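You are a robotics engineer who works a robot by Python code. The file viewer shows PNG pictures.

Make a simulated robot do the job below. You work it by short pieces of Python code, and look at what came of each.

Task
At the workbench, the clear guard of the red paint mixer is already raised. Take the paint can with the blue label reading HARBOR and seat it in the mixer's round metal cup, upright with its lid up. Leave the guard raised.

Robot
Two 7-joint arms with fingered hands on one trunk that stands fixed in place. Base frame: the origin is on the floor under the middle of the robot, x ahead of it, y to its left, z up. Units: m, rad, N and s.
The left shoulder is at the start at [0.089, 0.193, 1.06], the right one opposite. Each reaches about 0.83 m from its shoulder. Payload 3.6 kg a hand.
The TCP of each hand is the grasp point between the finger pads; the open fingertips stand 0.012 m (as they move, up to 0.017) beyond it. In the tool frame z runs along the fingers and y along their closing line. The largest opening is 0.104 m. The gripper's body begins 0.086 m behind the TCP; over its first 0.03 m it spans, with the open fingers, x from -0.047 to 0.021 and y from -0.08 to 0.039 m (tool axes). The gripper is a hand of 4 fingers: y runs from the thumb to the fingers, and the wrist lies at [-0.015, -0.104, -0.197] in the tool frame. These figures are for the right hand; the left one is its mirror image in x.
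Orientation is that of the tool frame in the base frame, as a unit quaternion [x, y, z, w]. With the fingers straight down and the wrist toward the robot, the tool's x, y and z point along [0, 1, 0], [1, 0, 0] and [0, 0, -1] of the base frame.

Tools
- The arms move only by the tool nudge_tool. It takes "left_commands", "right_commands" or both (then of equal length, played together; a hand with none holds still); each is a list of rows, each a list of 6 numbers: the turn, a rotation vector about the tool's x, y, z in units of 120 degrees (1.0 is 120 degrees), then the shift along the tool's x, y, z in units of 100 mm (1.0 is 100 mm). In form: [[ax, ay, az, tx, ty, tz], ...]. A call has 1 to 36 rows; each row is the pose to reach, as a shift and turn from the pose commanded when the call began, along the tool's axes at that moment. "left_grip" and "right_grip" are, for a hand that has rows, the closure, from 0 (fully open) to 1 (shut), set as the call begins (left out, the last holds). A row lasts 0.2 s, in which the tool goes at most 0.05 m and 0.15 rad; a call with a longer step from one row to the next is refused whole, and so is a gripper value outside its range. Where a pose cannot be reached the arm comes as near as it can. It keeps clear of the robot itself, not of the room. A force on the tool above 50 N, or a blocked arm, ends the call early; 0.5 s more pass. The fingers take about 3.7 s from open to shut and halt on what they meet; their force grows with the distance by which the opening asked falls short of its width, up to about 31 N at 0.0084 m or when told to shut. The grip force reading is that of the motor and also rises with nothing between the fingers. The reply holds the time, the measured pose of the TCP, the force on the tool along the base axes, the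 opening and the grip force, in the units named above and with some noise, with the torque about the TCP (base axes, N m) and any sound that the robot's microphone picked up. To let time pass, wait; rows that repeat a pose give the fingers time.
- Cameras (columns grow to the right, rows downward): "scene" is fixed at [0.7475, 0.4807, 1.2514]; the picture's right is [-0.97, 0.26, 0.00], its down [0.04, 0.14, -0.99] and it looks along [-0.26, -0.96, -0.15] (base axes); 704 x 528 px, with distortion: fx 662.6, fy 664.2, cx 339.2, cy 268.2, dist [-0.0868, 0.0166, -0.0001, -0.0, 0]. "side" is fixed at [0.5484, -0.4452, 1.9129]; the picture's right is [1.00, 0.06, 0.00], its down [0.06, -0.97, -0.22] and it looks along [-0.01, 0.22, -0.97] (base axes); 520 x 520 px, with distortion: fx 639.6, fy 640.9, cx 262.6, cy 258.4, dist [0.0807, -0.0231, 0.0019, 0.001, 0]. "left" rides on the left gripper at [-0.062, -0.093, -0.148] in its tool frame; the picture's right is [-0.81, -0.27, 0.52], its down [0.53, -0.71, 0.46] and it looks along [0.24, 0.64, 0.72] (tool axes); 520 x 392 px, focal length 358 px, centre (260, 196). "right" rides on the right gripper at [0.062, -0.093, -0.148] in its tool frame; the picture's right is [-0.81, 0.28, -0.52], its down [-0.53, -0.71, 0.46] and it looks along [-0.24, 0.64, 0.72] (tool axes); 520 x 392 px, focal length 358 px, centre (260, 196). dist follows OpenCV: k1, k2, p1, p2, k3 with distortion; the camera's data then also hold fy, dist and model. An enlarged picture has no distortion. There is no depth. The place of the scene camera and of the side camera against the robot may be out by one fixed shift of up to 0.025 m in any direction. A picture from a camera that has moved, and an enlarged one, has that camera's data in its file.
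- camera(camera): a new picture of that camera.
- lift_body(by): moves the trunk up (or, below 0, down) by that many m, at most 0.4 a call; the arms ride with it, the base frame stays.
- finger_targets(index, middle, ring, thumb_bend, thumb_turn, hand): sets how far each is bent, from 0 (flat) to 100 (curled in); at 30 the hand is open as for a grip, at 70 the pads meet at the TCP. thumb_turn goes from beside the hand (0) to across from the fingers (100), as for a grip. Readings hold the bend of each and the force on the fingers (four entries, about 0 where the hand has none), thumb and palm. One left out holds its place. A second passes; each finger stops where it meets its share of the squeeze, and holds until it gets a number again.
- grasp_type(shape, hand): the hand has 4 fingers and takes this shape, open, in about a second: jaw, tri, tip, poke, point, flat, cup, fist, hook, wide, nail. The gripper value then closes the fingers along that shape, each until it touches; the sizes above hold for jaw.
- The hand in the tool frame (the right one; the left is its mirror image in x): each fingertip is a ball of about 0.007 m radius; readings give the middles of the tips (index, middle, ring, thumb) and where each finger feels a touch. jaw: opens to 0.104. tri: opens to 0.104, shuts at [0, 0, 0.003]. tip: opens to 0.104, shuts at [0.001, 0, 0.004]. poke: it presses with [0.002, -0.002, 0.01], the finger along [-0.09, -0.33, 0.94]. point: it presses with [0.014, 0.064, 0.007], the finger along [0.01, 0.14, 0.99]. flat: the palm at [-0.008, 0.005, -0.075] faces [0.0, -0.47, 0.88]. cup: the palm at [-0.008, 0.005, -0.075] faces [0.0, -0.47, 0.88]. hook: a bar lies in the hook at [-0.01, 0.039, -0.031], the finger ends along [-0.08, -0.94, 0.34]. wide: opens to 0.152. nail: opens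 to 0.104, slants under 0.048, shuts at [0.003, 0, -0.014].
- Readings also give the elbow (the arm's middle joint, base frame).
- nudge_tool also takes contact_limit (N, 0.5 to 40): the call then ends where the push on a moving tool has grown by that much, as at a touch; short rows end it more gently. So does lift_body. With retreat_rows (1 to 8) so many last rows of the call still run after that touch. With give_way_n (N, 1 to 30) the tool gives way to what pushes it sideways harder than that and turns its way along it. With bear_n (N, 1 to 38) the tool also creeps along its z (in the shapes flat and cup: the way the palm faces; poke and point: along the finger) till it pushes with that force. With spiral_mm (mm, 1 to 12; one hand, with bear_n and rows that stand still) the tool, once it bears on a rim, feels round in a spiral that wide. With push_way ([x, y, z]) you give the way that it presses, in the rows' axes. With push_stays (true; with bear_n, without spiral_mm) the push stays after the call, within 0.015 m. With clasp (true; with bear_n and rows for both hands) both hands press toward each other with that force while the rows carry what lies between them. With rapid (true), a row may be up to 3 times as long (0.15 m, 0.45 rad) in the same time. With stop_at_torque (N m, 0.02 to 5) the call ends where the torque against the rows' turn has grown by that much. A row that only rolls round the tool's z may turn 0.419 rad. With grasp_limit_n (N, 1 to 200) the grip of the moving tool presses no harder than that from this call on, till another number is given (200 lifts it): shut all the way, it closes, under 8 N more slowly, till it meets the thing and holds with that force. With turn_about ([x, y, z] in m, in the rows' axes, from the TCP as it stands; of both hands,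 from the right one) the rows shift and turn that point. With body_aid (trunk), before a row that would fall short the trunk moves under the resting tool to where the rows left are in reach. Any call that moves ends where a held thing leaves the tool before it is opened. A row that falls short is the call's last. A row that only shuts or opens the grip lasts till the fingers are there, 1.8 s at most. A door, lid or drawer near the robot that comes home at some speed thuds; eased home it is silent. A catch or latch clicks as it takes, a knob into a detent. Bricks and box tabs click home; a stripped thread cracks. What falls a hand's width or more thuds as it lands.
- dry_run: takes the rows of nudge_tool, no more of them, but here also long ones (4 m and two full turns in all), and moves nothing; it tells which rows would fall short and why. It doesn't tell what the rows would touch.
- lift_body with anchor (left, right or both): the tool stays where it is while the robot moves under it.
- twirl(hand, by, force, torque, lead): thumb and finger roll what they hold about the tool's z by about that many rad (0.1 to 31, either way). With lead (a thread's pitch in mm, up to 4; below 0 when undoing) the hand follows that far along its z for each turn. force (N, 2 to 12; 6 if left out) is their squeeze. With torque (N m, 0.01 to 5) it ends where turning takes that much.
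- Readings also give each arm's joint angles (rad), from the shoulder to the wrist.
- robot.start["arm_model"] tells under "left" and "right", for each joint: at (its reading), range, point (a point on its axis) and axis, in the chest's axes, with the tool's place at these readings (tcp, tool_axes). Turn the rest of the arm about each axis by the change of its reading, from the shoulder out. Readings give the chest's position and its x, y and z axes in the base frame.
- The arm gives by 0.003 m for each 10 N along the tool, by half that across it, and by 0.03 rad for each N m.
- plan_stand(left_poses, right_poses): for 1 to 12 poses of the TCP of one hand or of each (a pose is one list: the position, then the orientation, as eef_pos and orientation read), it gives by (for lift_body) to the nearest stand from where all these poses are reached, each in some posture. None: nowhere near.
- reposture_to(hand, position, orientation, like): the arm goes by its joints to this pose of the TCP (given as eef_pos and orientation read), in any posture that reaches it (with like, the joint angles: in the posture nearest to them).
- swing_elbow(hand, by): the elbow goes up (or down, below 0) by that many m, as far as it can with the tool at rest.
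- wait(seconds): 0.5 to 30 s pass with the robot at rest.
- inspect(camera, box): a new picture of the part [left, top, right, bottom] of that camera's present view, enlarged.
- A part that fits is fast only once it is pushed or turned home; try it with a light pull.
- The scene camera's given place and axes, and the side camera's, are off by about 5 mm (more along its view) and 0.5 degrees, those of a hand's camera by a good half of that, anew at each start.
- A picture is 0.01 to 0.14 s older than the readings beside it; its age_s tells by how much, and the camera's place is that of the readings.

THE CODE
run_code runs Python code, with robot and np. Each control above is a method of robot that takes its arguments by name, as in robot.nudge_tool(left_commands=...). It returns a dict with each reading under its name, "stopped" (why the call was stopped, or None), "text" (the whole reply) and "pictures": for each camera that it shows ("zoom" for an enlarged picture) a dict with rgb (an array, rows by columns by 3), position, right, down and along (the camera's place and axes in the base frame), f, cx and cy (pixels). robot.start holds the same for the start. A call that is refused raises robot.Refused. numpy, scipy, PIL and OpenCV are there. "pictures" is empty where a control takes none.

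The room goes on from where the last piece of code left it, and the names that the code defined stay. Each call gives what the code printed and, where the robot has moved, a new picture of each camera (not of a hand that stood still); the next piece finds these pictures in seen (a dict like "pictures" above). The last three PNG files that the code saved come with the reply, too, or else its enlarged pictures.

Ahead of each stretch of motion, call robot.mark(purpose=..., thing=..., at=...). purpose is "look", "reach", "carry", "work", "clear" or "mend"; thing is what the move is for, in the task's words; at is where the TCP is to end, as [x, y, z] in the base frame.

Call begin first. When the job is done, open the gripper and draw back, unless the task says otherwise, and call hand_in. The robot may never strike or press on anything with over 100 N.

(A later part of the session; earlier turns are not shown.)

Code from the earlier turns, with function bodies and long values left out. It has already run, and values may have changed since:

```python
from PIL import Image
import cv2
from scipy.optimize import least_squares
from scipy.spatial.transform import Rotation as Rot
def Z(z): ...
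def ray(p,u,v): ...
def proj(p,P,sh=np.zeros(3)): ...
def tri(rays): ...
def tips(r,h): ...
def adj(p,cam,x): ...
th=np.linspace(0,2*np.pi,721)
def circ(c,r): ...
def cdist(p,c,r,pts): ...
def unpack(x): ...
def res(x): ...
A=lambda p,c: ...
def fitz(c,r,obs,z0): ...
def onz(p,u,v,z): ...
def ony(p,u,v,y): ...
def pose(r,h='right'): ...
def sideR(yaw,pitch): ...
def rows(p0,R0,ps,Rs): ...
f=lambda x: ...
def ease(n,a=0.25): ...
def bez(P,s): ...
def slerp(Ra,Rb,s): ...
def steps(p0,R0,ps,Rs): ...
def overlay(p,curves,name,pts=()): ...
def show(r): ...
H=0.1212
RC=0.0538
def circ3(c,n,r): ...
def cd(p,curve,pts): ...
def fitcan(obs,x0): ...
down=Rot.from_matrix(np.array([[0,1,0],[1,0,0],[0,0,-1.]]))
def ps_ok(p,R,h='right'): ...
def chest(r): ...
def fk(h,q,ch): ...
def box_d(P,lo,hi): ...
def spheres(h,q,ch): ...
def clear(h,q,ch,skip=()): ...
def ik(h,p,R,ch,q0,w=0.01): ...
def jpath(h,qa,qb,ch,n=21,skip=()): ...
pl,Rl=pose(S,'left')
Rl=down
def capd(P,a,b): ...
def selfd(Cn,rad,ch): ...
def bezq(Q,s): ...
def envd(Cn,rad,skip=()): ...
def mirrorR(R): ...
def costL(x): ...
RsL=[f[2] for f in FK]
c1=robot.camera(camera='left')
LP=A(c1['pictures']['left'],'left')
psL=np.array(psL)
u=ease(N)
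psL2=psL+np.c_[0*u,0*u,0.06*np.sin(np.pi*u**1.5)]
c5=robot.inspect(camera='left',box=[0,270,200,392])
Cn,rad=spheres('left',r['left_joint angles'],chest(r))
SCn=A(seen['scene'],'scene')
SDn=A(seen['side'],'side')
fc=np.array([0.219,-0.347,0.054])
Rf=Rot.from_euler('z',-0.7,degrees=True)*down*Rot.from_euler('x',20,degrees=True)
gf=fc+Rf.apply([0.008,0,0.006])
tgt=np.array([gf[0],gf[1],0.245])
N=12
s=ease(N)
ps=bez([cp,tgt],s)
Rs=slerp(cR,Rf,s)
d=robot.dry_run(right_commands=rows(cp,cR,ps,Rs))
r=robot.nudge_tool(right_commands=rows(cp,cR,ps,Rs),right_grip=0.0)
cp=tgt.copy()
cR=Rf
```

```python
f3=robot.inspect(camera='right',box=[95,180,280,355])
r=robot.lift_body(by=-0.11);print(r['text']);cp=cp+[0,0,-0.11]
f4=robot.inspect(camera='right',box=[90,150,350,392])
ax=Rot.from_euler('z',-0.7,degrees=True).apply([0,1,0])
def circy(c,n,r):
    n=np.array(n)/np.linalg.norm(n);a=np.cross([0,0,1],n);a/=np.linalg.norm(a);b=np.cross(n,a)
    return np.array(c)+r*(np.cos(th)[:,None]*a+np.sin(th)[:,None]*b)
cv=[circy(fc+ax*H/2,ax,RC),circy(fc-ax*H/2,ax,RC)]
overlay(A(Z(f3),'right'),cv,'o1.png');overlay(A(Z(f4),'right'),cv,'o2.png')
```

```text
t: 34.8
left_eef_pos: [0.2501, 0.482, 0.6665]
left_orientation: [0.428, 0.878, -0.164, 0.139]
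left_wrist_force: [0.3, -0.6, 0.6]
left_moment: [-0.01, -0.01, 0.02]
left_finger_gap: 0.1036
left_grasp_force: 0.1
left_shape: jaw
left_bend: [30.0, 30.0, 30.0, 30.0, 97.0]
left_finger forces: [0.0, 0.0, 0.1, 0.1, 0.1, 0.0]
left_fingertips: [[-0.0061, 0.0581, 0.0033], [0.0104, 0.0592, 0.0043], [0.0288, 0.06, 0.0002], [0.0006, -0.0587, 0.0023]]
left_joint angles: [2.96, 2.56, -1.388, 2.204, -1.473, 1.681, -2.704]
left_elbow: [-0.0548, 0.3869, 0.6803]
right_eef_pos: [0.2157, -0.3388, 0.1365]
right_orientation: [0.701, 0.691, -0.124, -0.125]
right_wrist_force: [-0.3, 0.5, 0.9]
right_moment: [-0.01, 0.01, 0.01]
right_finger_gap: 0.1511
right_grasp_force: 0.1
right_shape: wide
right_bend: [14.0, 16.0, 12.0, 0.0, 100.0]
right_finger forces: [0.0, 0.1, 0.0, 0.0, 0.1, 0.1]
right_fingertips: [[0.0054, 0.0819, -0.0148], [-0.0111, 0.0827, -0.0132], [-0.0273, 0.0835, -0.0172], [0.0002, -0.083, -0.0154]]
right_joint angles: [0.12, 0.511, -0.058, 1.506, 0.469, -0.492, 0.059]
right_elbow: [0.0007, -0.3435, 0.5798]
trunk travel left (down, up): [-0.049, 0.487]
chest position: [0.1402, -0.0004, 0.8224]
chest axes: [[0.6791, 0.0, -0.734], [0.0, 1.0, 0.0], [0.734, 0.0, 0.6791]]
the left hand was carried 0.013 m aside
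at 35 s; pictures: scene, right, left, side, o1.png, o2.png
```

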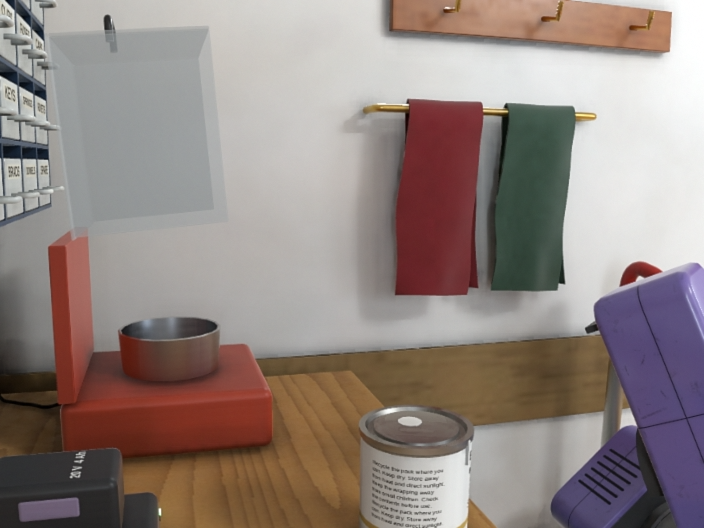

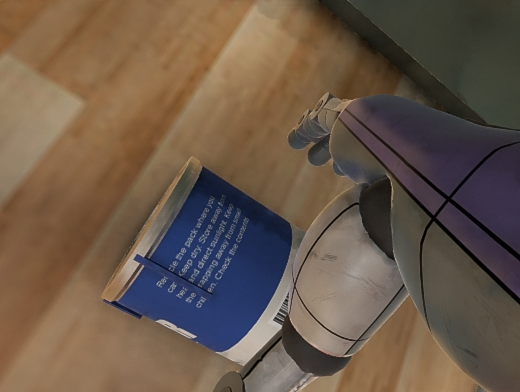

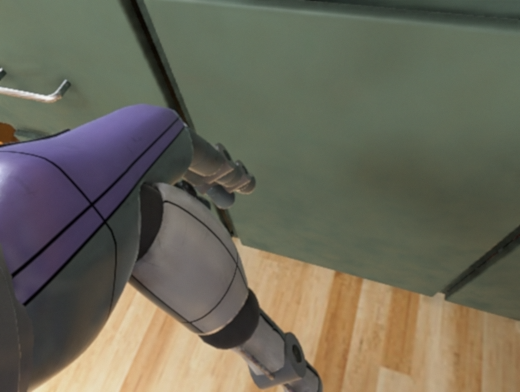

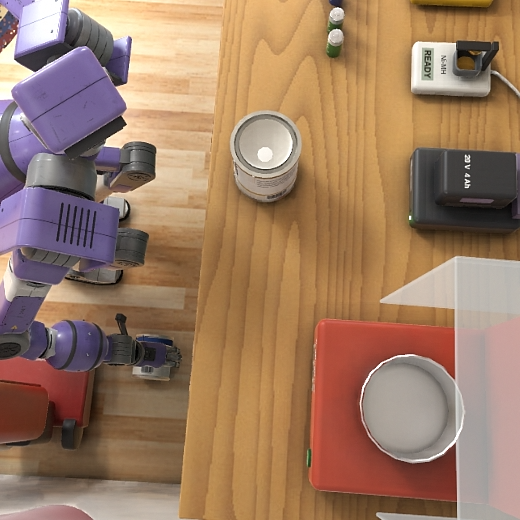

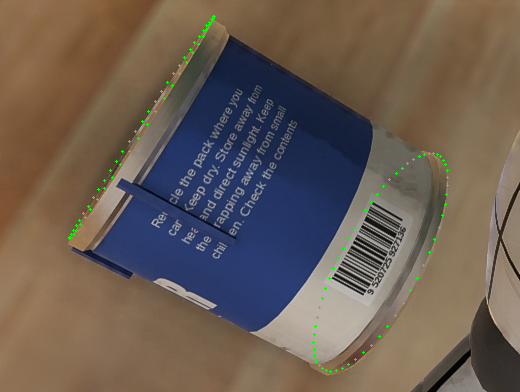

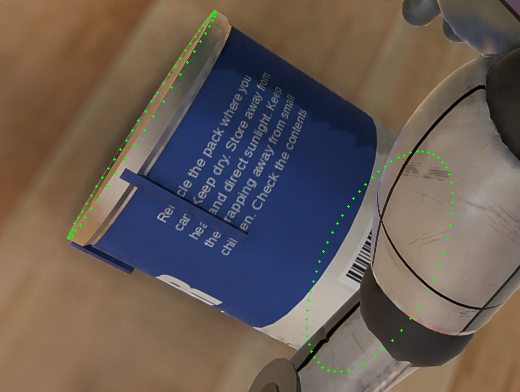

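```python
fc=np.array([0.2185,-0.3478,0.054])
gf=fc+Rf.apply([0.005,0,0.001])
err=np.array(r['right_eef_pos'])-cp;print(err)
tgt=gf-np.array([-0.001,0,0.0015])
N=8;ps=bez([cp,[cp[0],cp[1],.09],tgt],ease(N,.35))
d=robot.dry_run(right_commands=rows(cp,cR,ps,[cR]*N));print(d['text'])
if 'every row' in d['text']:
    r=robot.nudge_tool(right_commands=rows(cp,cR,ps,[cR]*N));cp=tgt.copy();show(r);print(gf)
    if r['stopped'] is None and np.linalg.norm(np.array(r['right_eef_pos'])-gf)<0.003 and max(r['right_finger forces'])<1:
        r=robot.nudge_tool(right_commands=[[0]*6]*11,right_grip=1.0);show(r)
        f5=robot.inspect(camera='right',box=[60,100,400,392])
```

```text
[-0.0013  0.0002  0.0015]
every row is in reach
right fingertips at the last pose, as now bent (base frame): [[0.3, -0.338, 0.04], [0.3, -0.355, 0.038], [0.302, -0.371, 0.041], [0.145, -0.342, 0.097]]
stopped None
t: 36.8
right_eef_pos: [0.2171, -0.3435, 0.0528]
right_orientation: [0.701, 0.691, -0.124, -0.125]
right_wrist_force: [0.0, 0.1, 0.7]
right_moment: [-0.02, -0.02, 0.02]
right_finger_gap: 0.1511
right_grasp_force: 0.0
right_shape: wide
right_bend: [14.0, 16.0, 12.0, 0.0, 100.0]
right_finger forces: [0.1, 0.1, 0.0, 0.1, 0.1, 0.0]
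right_fingertips: [[0.0054, 0.0819, -0.0148], [-0.0111, 0.0827, -0.0132], [-0.0273, 0.0835, -0.0172], [0.0002, -0.083, -0.0154]]
right_joint angles: [0.435, 0.503, -0.356, 0.962, 0.702, -0.199, -0.086]
right_elbow: [0.0754, -0.3328, 0.5397]
right joints allow a turn about the tool's z of: [0.524, 0.0]
trunk travel left (down, up): [-0.049, 0.487]
chest position: [0.1402, -0.0004, 0.8224]
chest axes: [[0.6792, 0.0, -0.734], [0.0, 1.0, 0.0], [0.734, 0.0, 0.6792]]
[ 0.2182 -0.3428  0.0531]
stopped None
t: 41.5
right_eef_pos: [0.219, -0.3438, 0.0564]
right_orientation: [0.698, 0.694, -0.125, -0.127]
right_wrist_force: [-0.3, 0.4, 9.7]
right_mean force: [0.27, 0.55, 4.45]
right_moment: [0.09, 0.24, 0.11]
right_finger_gap: 0.1018
right_grasp_force: 30.9
right_shape: wide
right_bend: [32.0, 34.0, 34.0, 35.0, 97.0]
right_finger forces: [22.6, 9.0, 6.0, 0.0, 42.5, 0.0]
right_fingertips: [[0.0052, 0.0576, 0.0033], [-0.0109, 0.0537, 0.0044], [-0.0269, 0.0539, -0.0002], [0.0016, -0.0615, 0.0003]]
right_touch: [[0.0072, 0.0462, -0.0146], [-0.012, 0.0487, 0.0038], [-0.0271, 0.0492, -0.0001], [0.0004, -0.0572, -0.0055]]
right_joint angles: [0.426, 0.51, -0.354, 0.981, 0.702, -0.211, -0.084]
right_elbow: [0.0719, -0.3375, 0.5415]
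right joints allow a turn about the tool's z of: [0.524, 0.0]
trunk travel left (down, up): [-0.049, 0.487]
chest position: [0.14, -0.0002, 0.8225]
chest axes: [[0.6793, -0.0002, -0.7338], [0.0, 1.0, -0.0003], [0.7338, 0.0002, 0.6793]]
at 41 s; pictures: scene, right, side, 168_zoom.png
```

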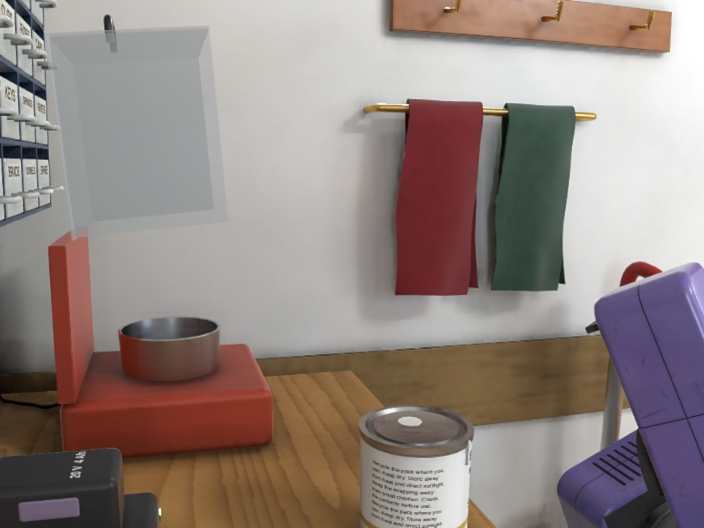

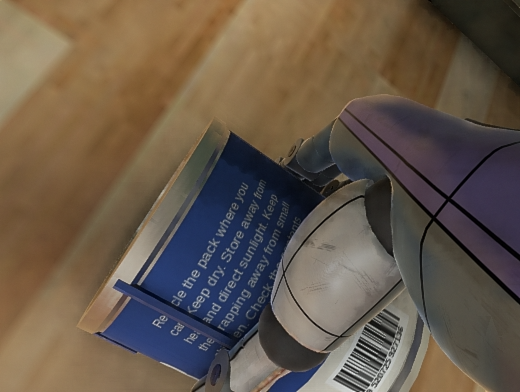

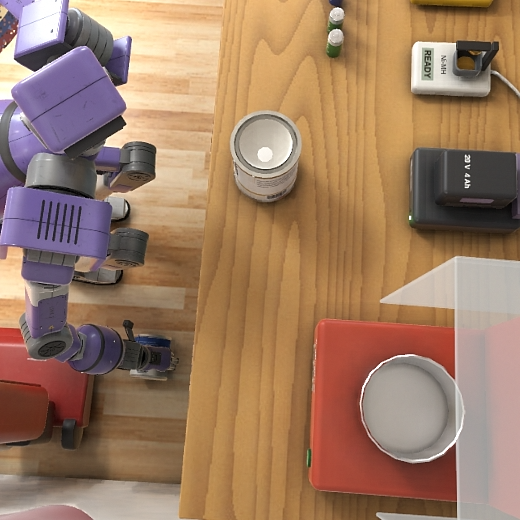

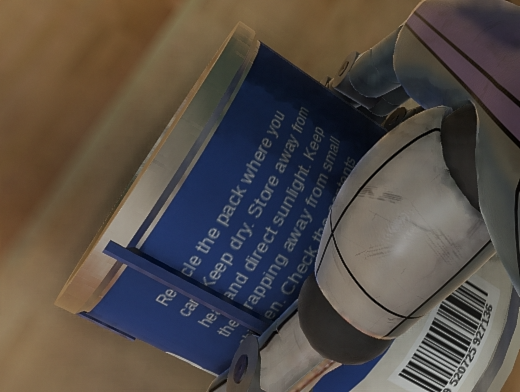

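```python
BOX=[60,100,400,392]
def snap(): 
    z=robot.inspect(camera='right',box=BOX);return np.array(Z(z)['rgb']).astype('uint8')
def flow(a,b,wins):
    ga=cv2.cvtColor(a,cv2.COLOR_RGB2GRAY);gb=cv2.cvtColor(b,cv2.COLOR_RGB2GRAY);out=[]
    for (u,v) in wins:
        t=ga[v-22:v+22,u-22:u+22];u0,v0=max(0,u-60),max(0,v-60);m=cv2.matchTemplate(gb[v0:v+60,u0:u+60],t,cv2.TM_CCOEFF_NORMED)
        j,i=np.unravel_index(m.argmax(),m.shape);di=dj=0
        if 0<i<m.shape[1]-1 and 0<j<m.shape[0]-1:
            di=.5*(m[j,i-1]-m[j,i+1])/(m[j,i-1]-2*m[j,i]+m[j,i+1]);dj=.5*(m[j-1,i]-m[j+1,i])/(m[j-1,i]-2*m[j,i]+m[j+1,i])
        out.append((round(float(u0+i+di+22-u),1),round(float(v0+j+dj+22-v),1),round(float(m.max()),2)))
    return out
def brief(r): print('t',r['t'],r['stopped'],'pos',r['right_eef_pos'],'F',r.get('right_mean force',r['right_wrist_force']),'M',r['right_moment'],'gap',r['right_finger_gap'],'ff',r['right_finger forces'],'\n   touch',r.get('right_touch'),'elbow',r['right_elbow'],'q',r['right_joint angles'])
W=[(275,135),(225,230),(185,290),(120,255)]
i0=np.array(Z(f5)['rgb']).astype('uint8')
ps=[cp+[0,0,dz] for dz in (0.003,0.007,0.011,0.014)]
r=robot.nudge_tool(right_commands=rows(cp,cR,ps,[cR]*4));cp=ps[-1].copy();brief(r)
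i1=snap();print(flow(i0,i1,W))
if r['stopped'] is None:
    r=robot.wait(seconds=2.0);brief(r)
    i2=snap();print(flow(i1,i2,W))
```

```text
t 42.8 None pos [0.2171, -0.3425, 0.0687] F [0.1, 0.4, -6.2] M [0.01, -0.08, -0.03] gap 0.0996 ff [16.4, 10.1, 4.0, 0.0, 27.5, 0.1] 
   touch [[0.0065, 0.0474, 0.0004], [-0.0093, 0.048, 0.006], [-0.0273, 0.0471, 0.0022], [0.0002, -0.0543, -0.0016]] elbow [0.0532, -0.3349, 0.5475] q [0.358, 0.499, -0.26, 1.087, 0.62, -0.265, -0.052]
[(-4.8, 36.0, 0.43), (6.8, -26.5, 0.52), (-37.4, 32.6, 0.53), (-30.0, 38.0, 0.82)]
t 44.8 None pos [0.2169, -0.3426, 0.0688] F [0.13, -0.11, -6.72] M [0.03, -0.06, 0.04] gap 0.0993 ff [14.9, 10.2, 4.3, 0.0, 26.6, 0.0] 
   touch [[0.0059, 0.0483, 0.0028], [-0.0105, 0.0474, 0.0064], [-0.0278, 0.0464, 0.0013], [0.0, -0.0543, -0.0023]] elbow [0.0523, -0.3361, 0.55] q [0.358, 0.501, -0.264, 1.089, 0.621, -0.265, -0.054]
[(-0.0, -0.1, 0.99), (-0.6, -0.4, 0.9), (-0.9, -0.9, 0.98), (0.0, -2.0, 1.0)]
at 45 s; pictures: scene, right, side, 171_zoom.png, 173_zoom.png
```

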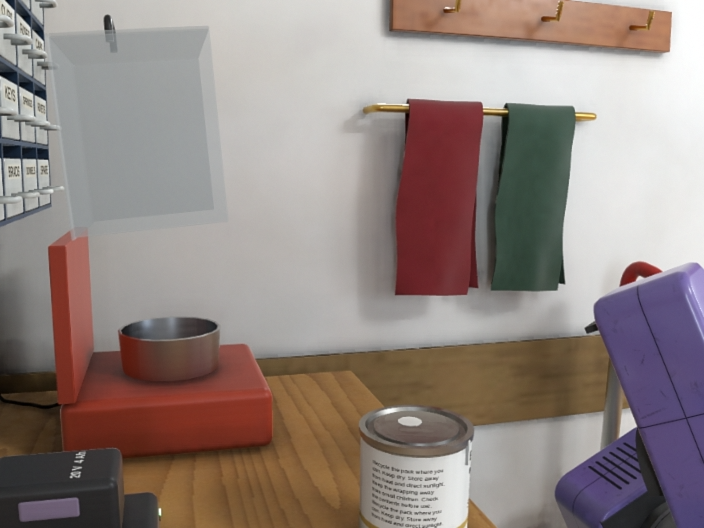

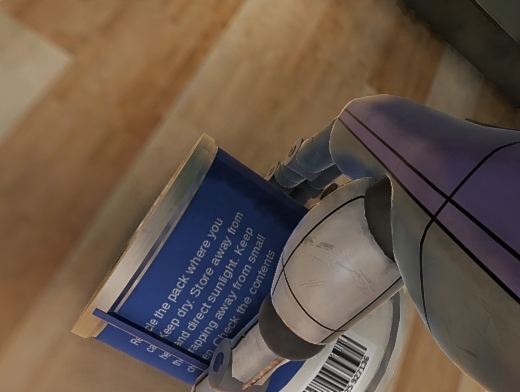

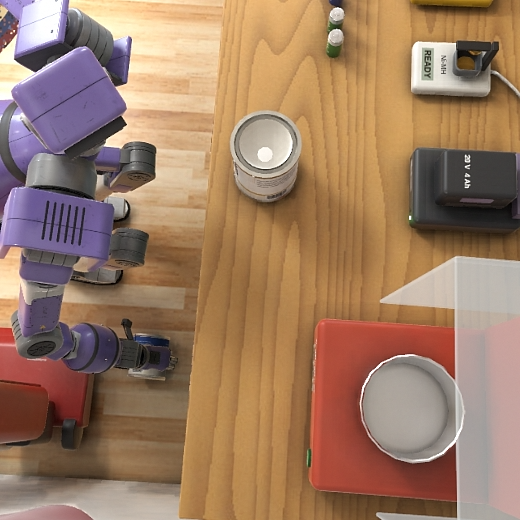

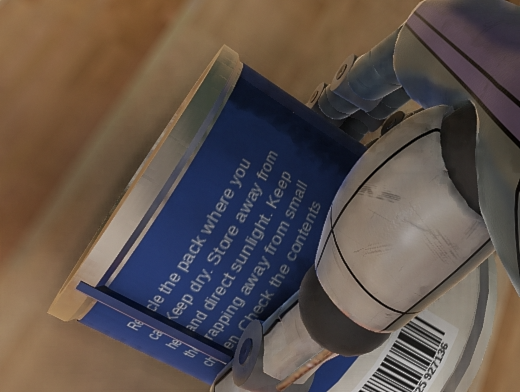

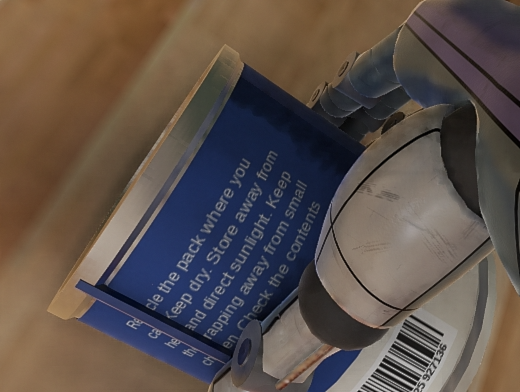

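```python
show(r)
zz=robot.inspect(camera='right',box=BOX);PZ=A(Z(zz),'right');p,R=pose(r)
def totool(P,p,R):
    q=dict(P);q['position']=R.inv().apply(P['position']-p)
    for k in ('right','down','along'): q[k]=R.inv().apply(P[k])
    return q
PT=totool(PZ,p,R)
def circx(c,n,r):
    n=np.array(n)/np.linalg.norm(n);a=np.cross([0,0,1],n);a/=np.linalg.norm(a);b=np.cross(n,a)
    return np.array(c)+r*(np.cos(th)[:,None]*a+np.sin(th)[:,None]*b)
def fit_in_tool(P,top,bot,drip=None):
    def f(x):
        n=np.array([1,x[3],x[4]]);n/=np.linalg.norm(n)
        return np.r_[cd(P,circx(x[:3]+n*H/2,n,RC),top),cd(P,circx(x[:3]-n*H/2,n,RC),bot) if len(bot) else [],x[3:]/0.05]
    s=least_squares(f,[-.005,-.003,.005,0,0],x_scale=.01);n=np.array([1,s.x[3],s.x[4]]);n/=np.linalg.norm(n);c=s.x[:3]
    ang=None
    if drip is not None:
        o,d=ray(P,*drip);oo=o-c-((o-c)@n)*n;dd=d-(d@n)*n;t=np.roots([dd@dd,2*oo@dd,oo@oo-.0535**2]).real.min();v=oo+t*dd;ang=np.degrees(np.arctan2(v[1],-v[2]))
    print('centre',c,'axis',n,'drip angle',ang,f(s.x).round(1));return c,n
c0,n0=fit_in_tool(PT,[(241,21),(55,303),(140,160),(200,75),(90,243)],[(499,275),(503,330),(478,388)],(180,288))
c1_,n1=fit_in_tool(PT,[(225,44),(49,309),(130,172),(185,92),(80,255)],[(494,285),(492,335),(470,388)],(150,323))
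for im,c,n,nm in ((i0,c0,n0,'o1.png'),(i2,c1_,n1,'o2.png')):
    q=dict(PT);q['rgb']=im;overlay(q,[circx(c+n*H/2,n,RC),circx(c-n*H/2,n,RC)],nm)
print('centre in base',p+R.apply(c1_),'axis',R.apply(n1))
```

```text
stopped None
t: 44.8
right_eef_pos: [0.2169, -0.3426, 0.0688]
right_orientation: [0.701, 0.691, -0.123, -0.124]
right_wrist_force: [-0.5, -0.4, -7.2]
right_mean force: [0.13, -0.11, -6.72]
right_moment: [0.03, -0.06, 0.04]
right_finger_gap: 0.0993
right_grasp_force: 31.2
right_shape: wide
right_bend: [35.0, 35.0, 36.0, 30.0, 98.0]
right_finger forces: [14.9, 10.2, 4.3, 0.0, 26.6, 0.0]
right_fingertips: [[0.0059, 0.0521, 0.0048], [-0.0112, 0.053, 0.0053], [-0.0278, 0.0519, 0.0012], [0.0, -0.0599, 0.0018]]
right_touch: [[0.0059, 0.0483, 0.0028], [-0.0105, 0.0474, 0.0064], [-0.0278, 0.0464, 0.0013], [0.0, -0.0543, -0.0023]]
right_joint angles: [0.358, 0.501, -0.264, 1.089, 0.621, -0.265, -0.054]
right_elbow: [0.0523, -0.3361, 0.55]
trunk travel left (down, up): [-0.049, 0.487]
chest position: [0.1403, -0.0006, 0.8224]
chest axes: [[0.6791, 0.0002, -0.7341], [0.0, 1.0, 0.0003], [0.7341, -0.0002, 0.6791]]
centre [-0.003  -0.0024  0.0112] axis [ 0.9989  0.0124 -0.0444] drip angle -57.867201390347546 [ 8.4  7.7 -3.1 -1.4 -4.4 -8.4  1.4  1.2  0.2 -0.9]
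centre [-0.0035 -0.0048  0.0167] axis [ 0.9997 -0.0029 -0.0244] drip angle -67.9386529228127 [ 0.6 -0.7  0.9  1.  -2.4 -2.3  1.5  0.3 -0.1 -0.5]
centre in base [ 0.2067 -0.346   0.0548] axis [0.0199 0.9995 0.0228]
at 45 s; pictures: o1.png, o2.png
```

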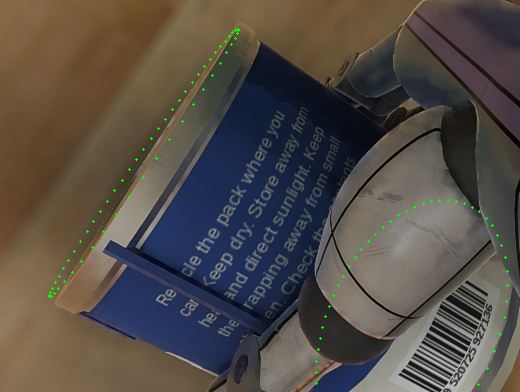

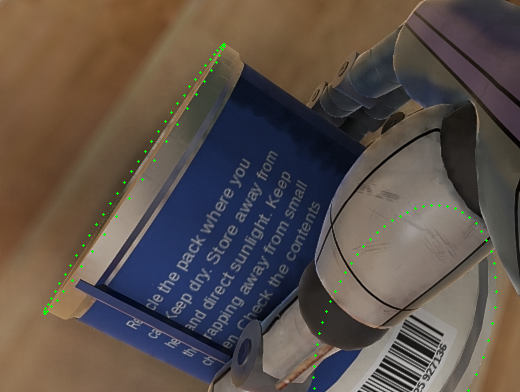

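```python
ps=[cp+[0,0,dz] for dz in (-0.002,-0.004)]
r=robot.nudge_tool(right_commands=rows(cp,cR,ps,[cR]*2));cp=ps[-1].copy();brief(r)
r=robot.nudge_tool(right_commands=[[0]*6],right_grip=0.1);show(r)
zz=robot.inspect(camera='right',box=BOX)
```

```text
t 45.6 None pos [0.2195, -0.3429, 0.068] F [1.0, 0.6, 6.4] M [0.06, 0.07, 0.06] gap 0.0984 ff [13.5, 9.6, 3.8, 0.1, 30.0, 0.0] 
   touch [[0.0062, 0.0467, 0.0041], [-0.0107, 0.0471, 0.0055], [-0.0274, 0.046, 0.0018], [-0.0006, -0.055, -0.0037]] elbow [0.0612, -0.3362, 0.5461] q [0.367, 0.501, -0.271, 1.077, 0.627, -0.264, -0.056]
stopped None
t: 48.0
right_eef_pos: [0.2186, -0.3427, 0.0709]
right_orientation: [0.701, 0.691, -0.123, -0.125]
right_wrist_force: [0.3, -0.7, -0.6]
right_mean force: [-0.18, -0.04, -0.67]
right_moment: [-0.01, 0.0, 0.0]
right_finger_gap: 0.1363
right_grasp_force: 0.0
right_shape: wide
right_bend: [21.0, 21.0, 19.0, 0.0, 100.0]
right_finger forces: [0.0, 0.1, 0.0, 0.0, 0.1, 0.0]
right_fingertips: [[0.0061, 0.0753, -0.006], [-0.011, 0.0759, -0.0059], [-0.0275, 0.076, -0.0093], [0.0001, -0.0762, -0.0083]]
right_joint angles: [0.356, 0.499, -0.257, 1.093, 0.614, -0.272, -0.049]
right_elbow: [0.0572, -0.3357, 0.5472]
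right joints allow a turn about the tool's z of: [0.524, 0.0]
trunk travel left (down, up): [-0.048, 0.488]
chest position: [0.1402, -0.0004, 0.8224]
chest axes: [[0.6792, 0.0, -0.734], [0.0, 1.0, 0.0], [0.734, 0.0, 0.6792]]
at 48 s; pictures: scene, right, side, 178_zoom.png
```

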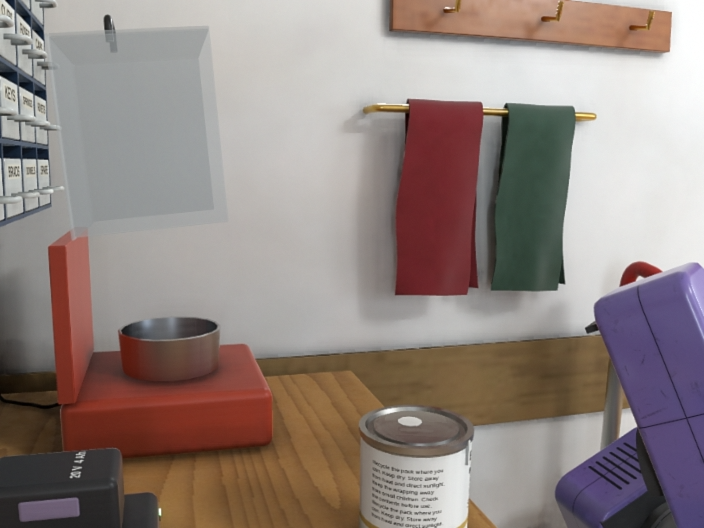

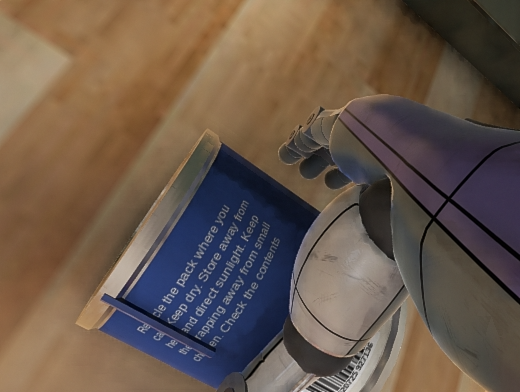

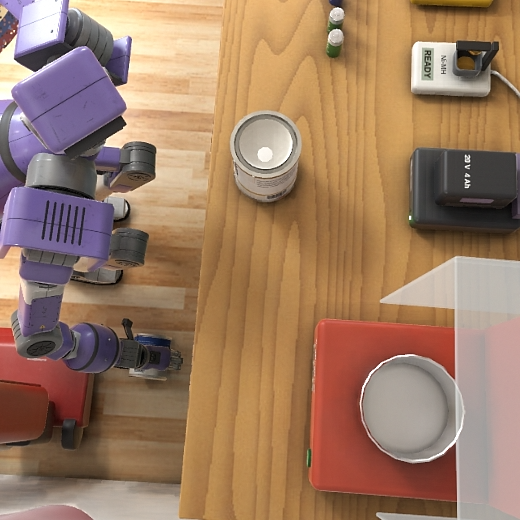

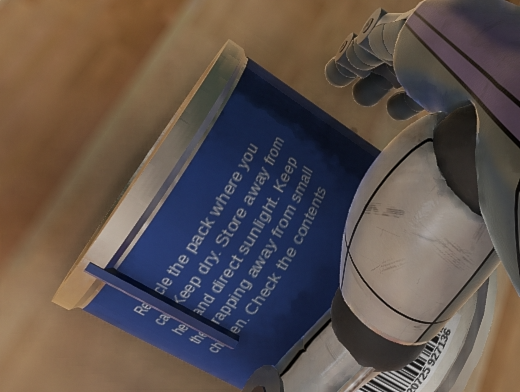

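```python
PZ=A(Z(zz),'right');p,R=pose(r);ch=chest(r)
sd=robot.inspect(camera='side',box=[108,315,196,403])
def fitfloor(P,top,bot,x0):
    def f(x):
        n=np.array([x[2],1,0]);n/=np.linalg.norm(n);c=np.r_[x[:2],.054]
        return np.r_[cd(P,circy(c+n*H/2,n,RC),top),cd(P,circy(c-n*H/2,n,RC),bot),(x[2]-.012)/.02]
    s=least_squares(f,x0,x_scale=.01);n=np.array([s.x[2],1,0]);n/=np.linalg.norm(n);print(s.x,f(s.x).round(1));return np.r_[s.x[:2],.054],n
fc,ax=fitfloor(PZ,[(229,39),(52,301),(133,167),(190,84),(84,246)],[(496,285),(492,335),(468,385)],[.21,-.347,.012])
cv=[circy(fc+ax*H/2,ax,RC),circy(fc-ax*H/2,ax,RC)]
overlay(PZ,cv,'o1.png');overlay(A(Z(sd),'side'),cv,'o2.png')
print('in tool',R.inv().apply(fc-p))
for tilt in (30,40):
    Rf=Rot.from_euler('z',-np.arctan(ax[0]))*down*Rot.from_euler('x',tilt,degrees=True)
    ct=np.array([-0.006,0.013,-0.005]);gf=fc-Rf.apply(ct)
    N=8;s=ease(N,.35);Rs=slerp(R,Rf,s);c_now=R.inv().apply(fc-p)
    ps=[fc-Ri.apply(c_now+(ct-c_now)*si) for Ri,si in zip(Rs,s)]
    q=r['right_joint angles']
    for i in range(N): q,e=ik('right',ps[i],Rs[i],ch,q)
    print(tilt,gf,q,e,fk('right',q,ch)[0][[3,5]].ravel())
    print(robot.dry_run(right_commands=rows(p,R,ps,Rs))['text'])
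```

```text
[ 0.2111 -0.3457  0.025 ] [ 1.7  0.3  3.8  3.4  1.1 -0.8  3.9  2.2  0.6]
in tool [-0.0031 -0.0012  0.0184]
30 [ 0.1975 -0.3394  0.0562] [ 0.4439  0.4816 -0.2987  0.9971  0.6226 -0.431  -0.0461] 7.936452566955432e-07 [ 0.0756 -0.3299  0.5369  0.2053 -0.3546  0.2793]
every row is in reach
right fingertips at the last pose, as now bent (base frame): [[0.265, -0.335, 0.018], [0.265, -0.352, 0.017], [0.267, -0.369, 0.02], [0.135, -0.338, 0.094]]
40 [ 0.1981 -0.3394  0.0585] [ 0.5535  0.4766 -0.3319  0.9299  0.6306 -0.6438 -0.0475] 2.264940327405859e-06 [ 0.1051 -0.3277  0.529   0.2445 -0.3556  0.2768]
every row is in reach
right fingertips at the last pose, as now bent (base frame): [[0.259, -0.335, 0.009], [0.259, -0.352, 0.007], [0.261, -0.369, 0.011], [0.144, -0.338, 0.106]]
at 48 s; pictures: scene, side, o1.png, o2.png
```

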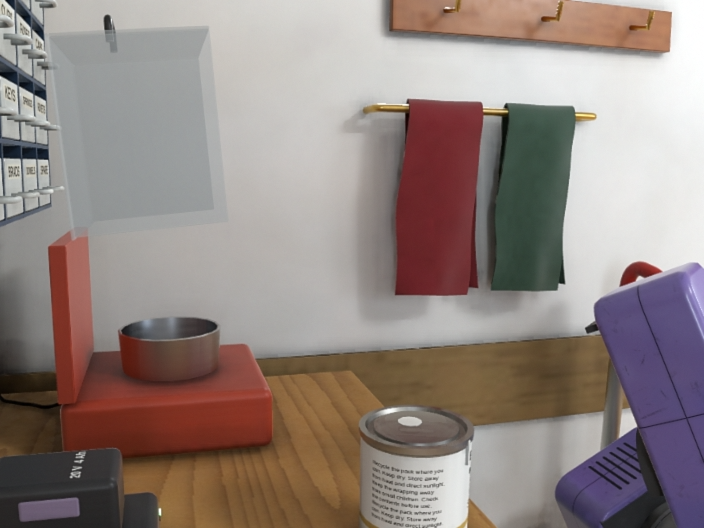

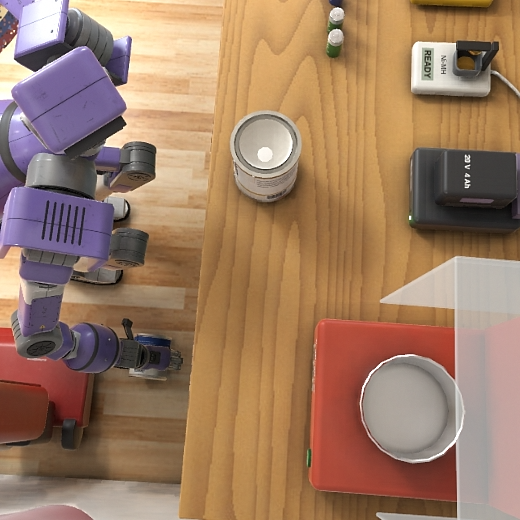

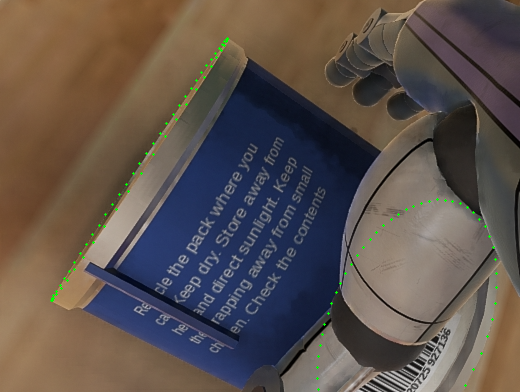

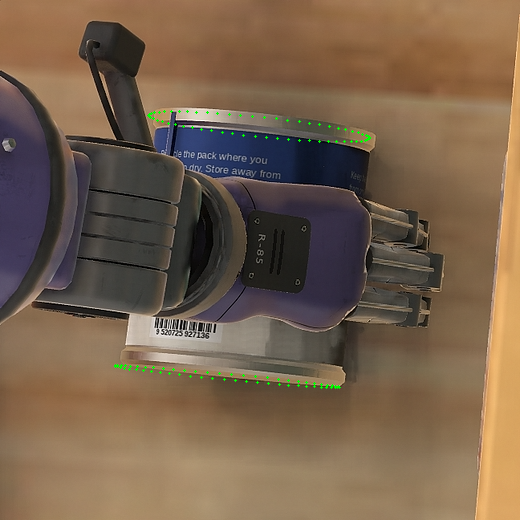

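```python
def cmdpos(r):
    d=robot.dry_run(right_commands=[[0]*6]);T=np.array(d['right fingertips at the last pose, as now bent (base frame)'])
    return np.array(r['right_eef_pos'])+(T-tips(r,'right')).mean(0)
cp=cmdpos(r);print('commanded',cp,'measured',p)
fc=fc+[0.0005,0.0005,0]
Rf=Rot.from_euler('z',-0.025)*down*Rot.from_euler('x',36,degrees=True)
ct=np.array([-0.006,0.013,-0.004]);gf=fc-Rf.apply(ct)
N=7;s=ease(N,.35);Rs=slerp(cR,Rf,s);c_now=cR.inv().apply(fc-cp)
ps=[fc-Ri.apply(c_now+(ct-c_now)*si) for Ri,si in zip(Rs,s)]
r=robot.nudge_tool(right_commands=rows(cp,cR,ps,Rs));cp=ps[-1].copy();cR=Rf;show(r);print(gf,tips(r,'right'))
p,R=pose(r);print('can in tool',R.inv().apply(fc-p),cmdpos(r))
zz=robot.inspect(camera='right',box=[40,70,380,362]);overlay(A(Z(zz),'right'),[circy(fc+ax*H/2,ax,RC),circy(fc-ax*H/2,ax,RC)],'o1.png')
```

```text
commanded [ 0.2179 -0.3431  0.0646] measured [ 0.2186 -0.3427  0.0709]
stopped None
t: 49.8
right_eef_pos: [0.1989, -0.3379, 0.0581]
right_orientation: [0.681, 0.663, -0.216, -0.221]
right_wrist_force: [0.3, -0.3, -0.2]
right_moment: [-0.02, 0.01, 0.0]
right_finger_gap: 0.1362
right_grasp_force: 0.0
right_shape: wide
right_bend: [20.0, 21.0, 19.0, 0.0, 100.0]
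right_finger forces: [0.2, 0.0, 0.1, 0.0, 0.1, 0.0]
right_fingertips: [[0.0059, 0.0743, -0.0079], [-0.011, 0.0759, -0.0059], [-0.0275, 0.076, -0.0093], [0.0001, -0.0762, -0.0083]]
right_joint angles: [0.504, 0.483, -0.321, 0.972, 0.62, -0.564, -0.03]
right_elbow: [0.0921, -0.326, 0.5323]
right joints allow a turn about the tool's z of: [1.571, -0.175]
trunk travel left (down, up): [-0.048, 0.488]
chest position: [0.1401, -0.0004, 0.8224]
chest axes: [[0.6792, 0.0, -0.734], [0.0, 1.0, 0.0], [0.734, 0.0, 0.6792]]
[ 0.1989 -0.3389  0.0584] [[ 0.2638 -0.3338  0.0208]
 [ 0.2634 -0.3507  0.0182]
 [ 0.2651 -0.3672  0.021 ]
 [ 0.1422 -0.3362  0.1096]]
can in tool [-0.007   0.0128 -0.0042] [ 0.1988 -0.3384  0.0577]
at 50 s; pictures: scene, right, side, o1.png
```

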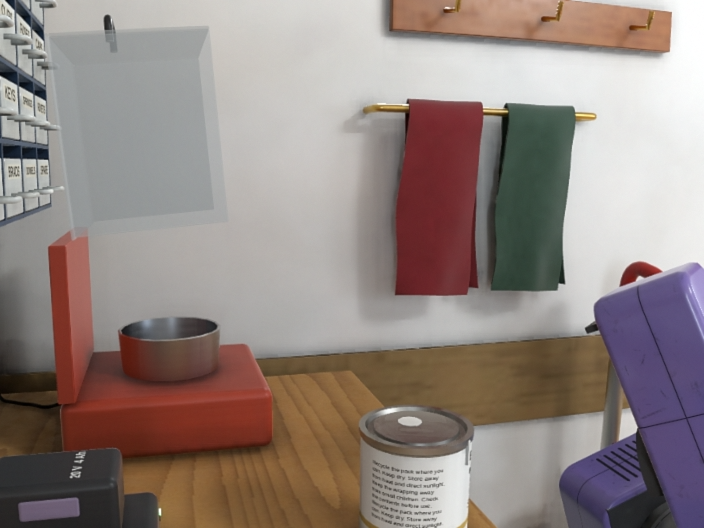

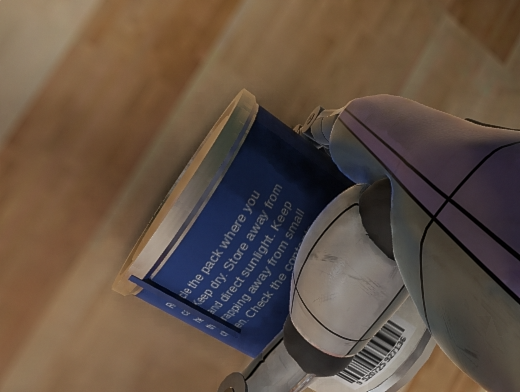

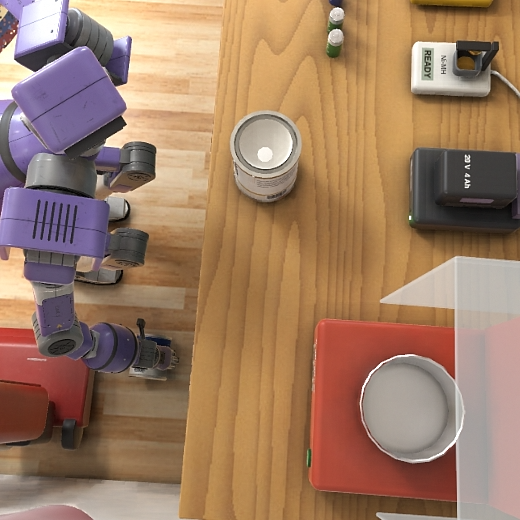

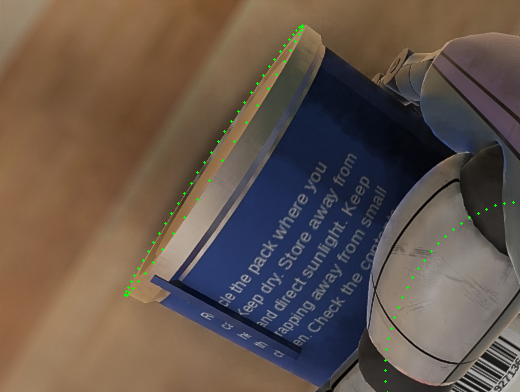

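```python
r=robot.finger_targets(thumb_bend=75,thumb_turn=100,hand='right');show(r)
BOX=[40,70,380,362]
i0=snap()
```

```text
stopped None
t: 51.1
right_eef_pos: [0.1932, -0.3403, 0.0633]
right_orientation: [0.679, 0.664, -0.22, -0.224]
right_wrist_force: [-9.7, -1.5, 22.4]
right_mean force: [-3.43, 0.33, 8.45]
right_moment: [0.15, 0.18, 0.15]
right_finger_gap: 0.1069
right_grasp_force: 20.4
right_shape: fingers
right_bend: [17.0, 20.0, 18.0, 0.0, 100.0]
right_finger forces: [6.2, 1.5, 1.1, 0.0, 31.8, 0.0]
right_fingertips: [[0.0072, 0.0787, -0.0096], [-0.0098, 0.0768, -0.0062], [-0.0282, 0.0765, -0.011], [-0.0007, -0.042, 0.0049]]
right_touch: [[0.0077, 0.0614, -0.0335], [-0.0101, 0.0715, -0.0064], [-0.0274, 0.0708, -0.0133], [0.0008, -0.0325, -0.0169]]
right_joint angles: [0.487, 0.494, -0.318, 0.998, 0.618, -0.585, -0.023]
right_elbow: [0.0891, -0.3334, 0.5353]
trunk travel left (down, up): [-0.048, 0.488]
chest position: [0.1399, 0.001, 0.8237]
chest axes: [[0.6796, -0.0006, -0.7336], [0.0, 1.0, -0.0008], [0.7336, 0.0006, 0.6796]]
at 51 s; pictures: scene, right, side, 190_zoom.png
```

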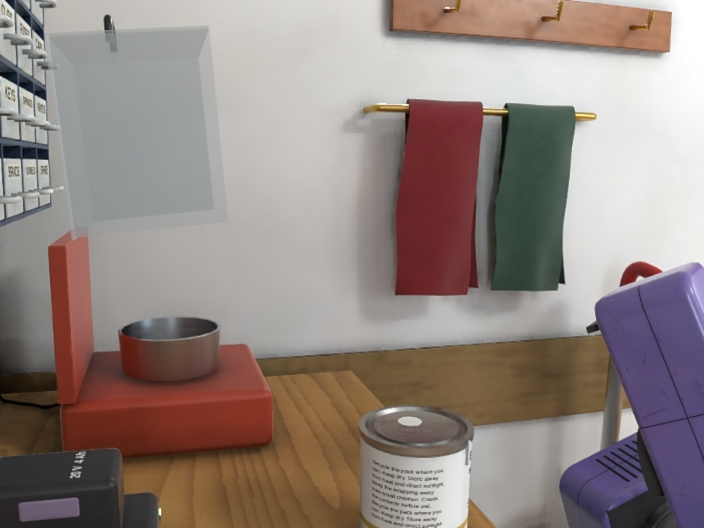

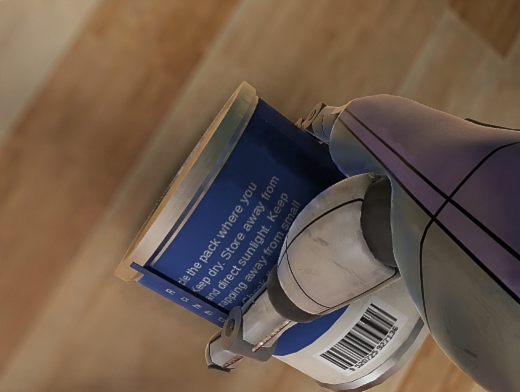

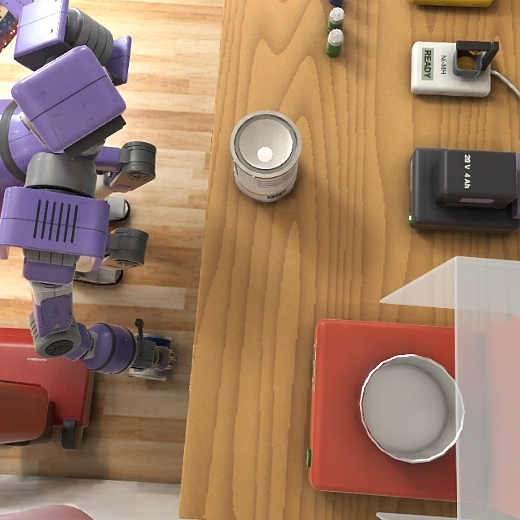

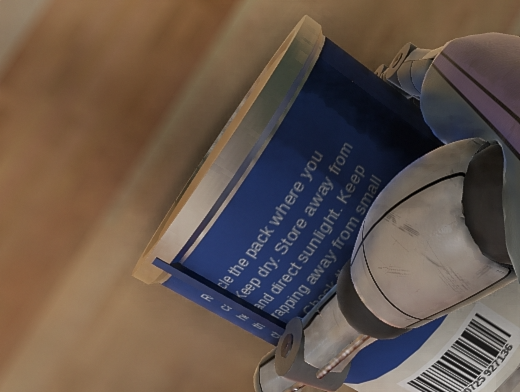

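```python
p,R=pose(r);RT=totool(A(seen['right'],'right'),p,R)
def onx(P,u,v,x):
    o,d=ray(P,u,v);return (o+d*(x-o[0])/d[0])[1:]*1000
print('tips proj',proj(RT,np.array(r['right_fingertips'])))
for nm,ip,mcp,tip in (('now',(231,324),(287,297),(-42,4.9)),('floor grip1',(217,375),(295,338),(-61.5,.3)),('after slip',(224,362),(295,330),(-59.9,1.8)),('closing .022',(244,288),(295,300),(-12.8,3.4)),('jaw open',(218,361),(293,328),(-59.3,1.5))):
    a=onx(RT,*ip,.008);m=onx(RT,*mcp,.004)
    print(nm,'IP',a,'MCP',m,'tip',tip,'distal slant',np.degrees(np.arctan2(a[0]-tip[0],tip[1]-a[1])),'prox',np.degrees(np.arctan2(m[0]-a[0],a[1]-m[1])))
k1=robot.inspect(camera='right',box=[180,260,340,392])
k2=robot.inspect(camera='right',box=[270,80,370,160])
```

```text
tips proj [[292.9504 148.0452]
 [310.4315 168.2851]
 [337.7018 180.9084]
 [226.1535 353.0436]]
now IP [-36.0813 -11.1242] MCP [-30.5195 -42.8334] tip (-42, 4.9) distal slant 20.27214986612807 prox 9.948514743225907
floor grip1 IP [-56.2407 -14.6774] MCP [-47.2089 -53.7489] tip (-61.5, 0.3) distal slant 19.3485805622652 prox 13.015931769625793
after slip IP [-51.8736 -16.9764] MCP [-44.5157 -52.7588] tip (-59.9, 1.8) distal slant 23.145427281148546 prox 11.619755475990942
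closing .022 IP [-19.7084 -11.5531] MCP [-33.2194 -48.6061] tip (-12.8, 3.4) distal slant -24.797306609714887 prox -20.033842490279728
jaw open IP [-50.8446 -11.087 ] MCP [-43.6057 -51.3678] tip (-59.3, 1.5) distal slant 33.89172295440516 prox 10.187849705030763
at 51 s; pictures: 192_zoom.png, 193_zoom.png
```

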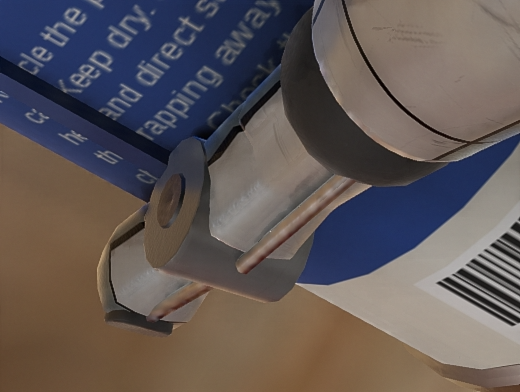

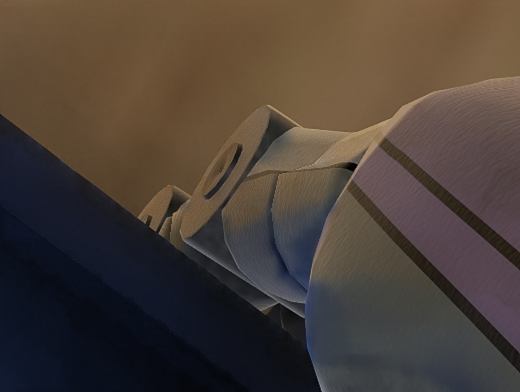

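```python
r=robot.finger_targets(thumb_bend=35,thumb_turn=100,hand='right');show(r)
p,R=pose(r)
zz=robot.inspect(camera='right',box=BOX);overlay(A(Z(zz),'right'),[circy(fc+ax*H/2,ax,RC),circy(fc-ax*H/2,ax,RC)],'o1.png')
print('can in tool',R.inv().apply(fc-p),cmdpos(r))
```

```text
stopped None
t: 52.0
right_eef_pos: [0.1989, -0.3385, 0.0584]
right_orientation: [0.681, 0.664, -0.215, -0.221]
right_wrist_force: [-0.1, 0.6, 0.6]
right_mean force: [-2.64, -0.5, 6.38]
right_moment: [0.01, 0.03, 0.02]
right_finger_gap: 0.1218
right_grasp_force: 0.1
right_shape: fingers
right_bend: [20.0, 21.0, 18.0, 14.0, 100.0]
right_finger forces: [0.2, 0.1, 0.0, 0.0, 0.0, 0.0]
right_fingertips: [[0.0058, 0.075, -0.0082], [-0.0107, 0.0765, -0.0075], [-0.027, 0.0761, -0.0112], [-0.005, -0.0616, -0.0001]]
right_joint angles: [0.504, 0.483, -0.321, 0.97, 0.62, -0.562, -0.031]
right_elbow: [0.0903, -0.3285, 0.534]
trunk travel left (down, up): [-0.048, 0.488]
chest position: [0.1406, -0.001, 0.823]
chest axes: [[0.6792, 0.0, -0.734], [0.0, 1.0, 0.0], [0.734, 0.0, 0.6792]]
can in tool [-0.0064  0.013  -0.004 ] [ 0.1984 -0.3383  0.0576]
at 52 s; pictures: scene, right, side, o1.png
```

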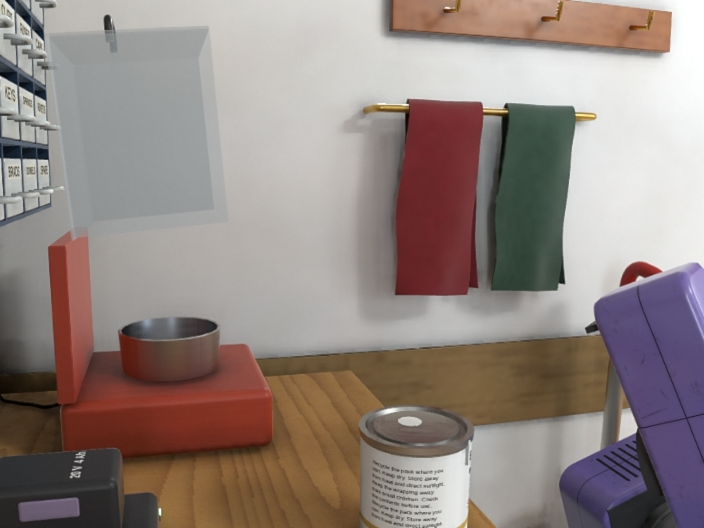

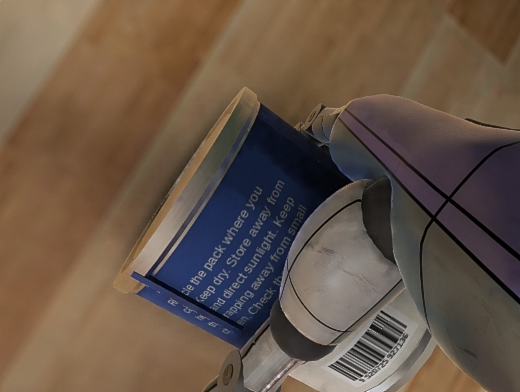

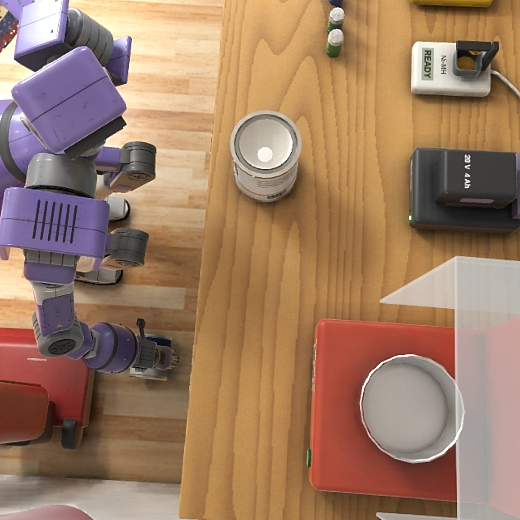

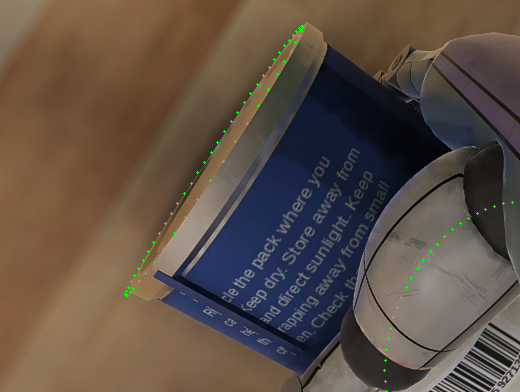

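```python
r=robot.wait(seconds=0.5);show(r)
```

```text
stopped None
t: 52.5
right_eef_pos: [0.1988, -0.3385, 0.0585]
right_orientation: [0.681, 0.664, -0.215, -0.221]
right_wrist_force: [0.0, 0.1, 0.7]
right_mean force: [0.37, -0.21, 0.18]
right_moment: [0.0, 0.0, -0.01]
right_finger_gap: 0.1223
right_grasp_force: 0.1
right_shape: fingers
right_bend: [20.0, 21.0, 18.0, 14.0, 100.0]
right_finger forces: [0.1, 0.0, 0.0, 0.1, 0.0, 0.0]
right_fingertips: [[0.0058, 0.075, -0.0082], [-0.0107, 0.0765, -0.0075], [-0.027, 0.0761, -0.0112], [-0.0055, -0.0613, 0.0012]]
right_joint angles: [0.504, 0.483, -0.321, 0.97, 0.62, -0.562, -0.031]
right_elbow: [0.0903, -0.3285, 0.534]
trunk travel left (down, up): [-0.048, 0.488]
chest position: [0.1406, -0.001, 0.823]
chest axes: [[0.6792, 0.0, -0.734], [0.0, 1.0, 0.0], [0.734, 0.0, 0.6792]]
at 53 s; pictures: scene, side
```

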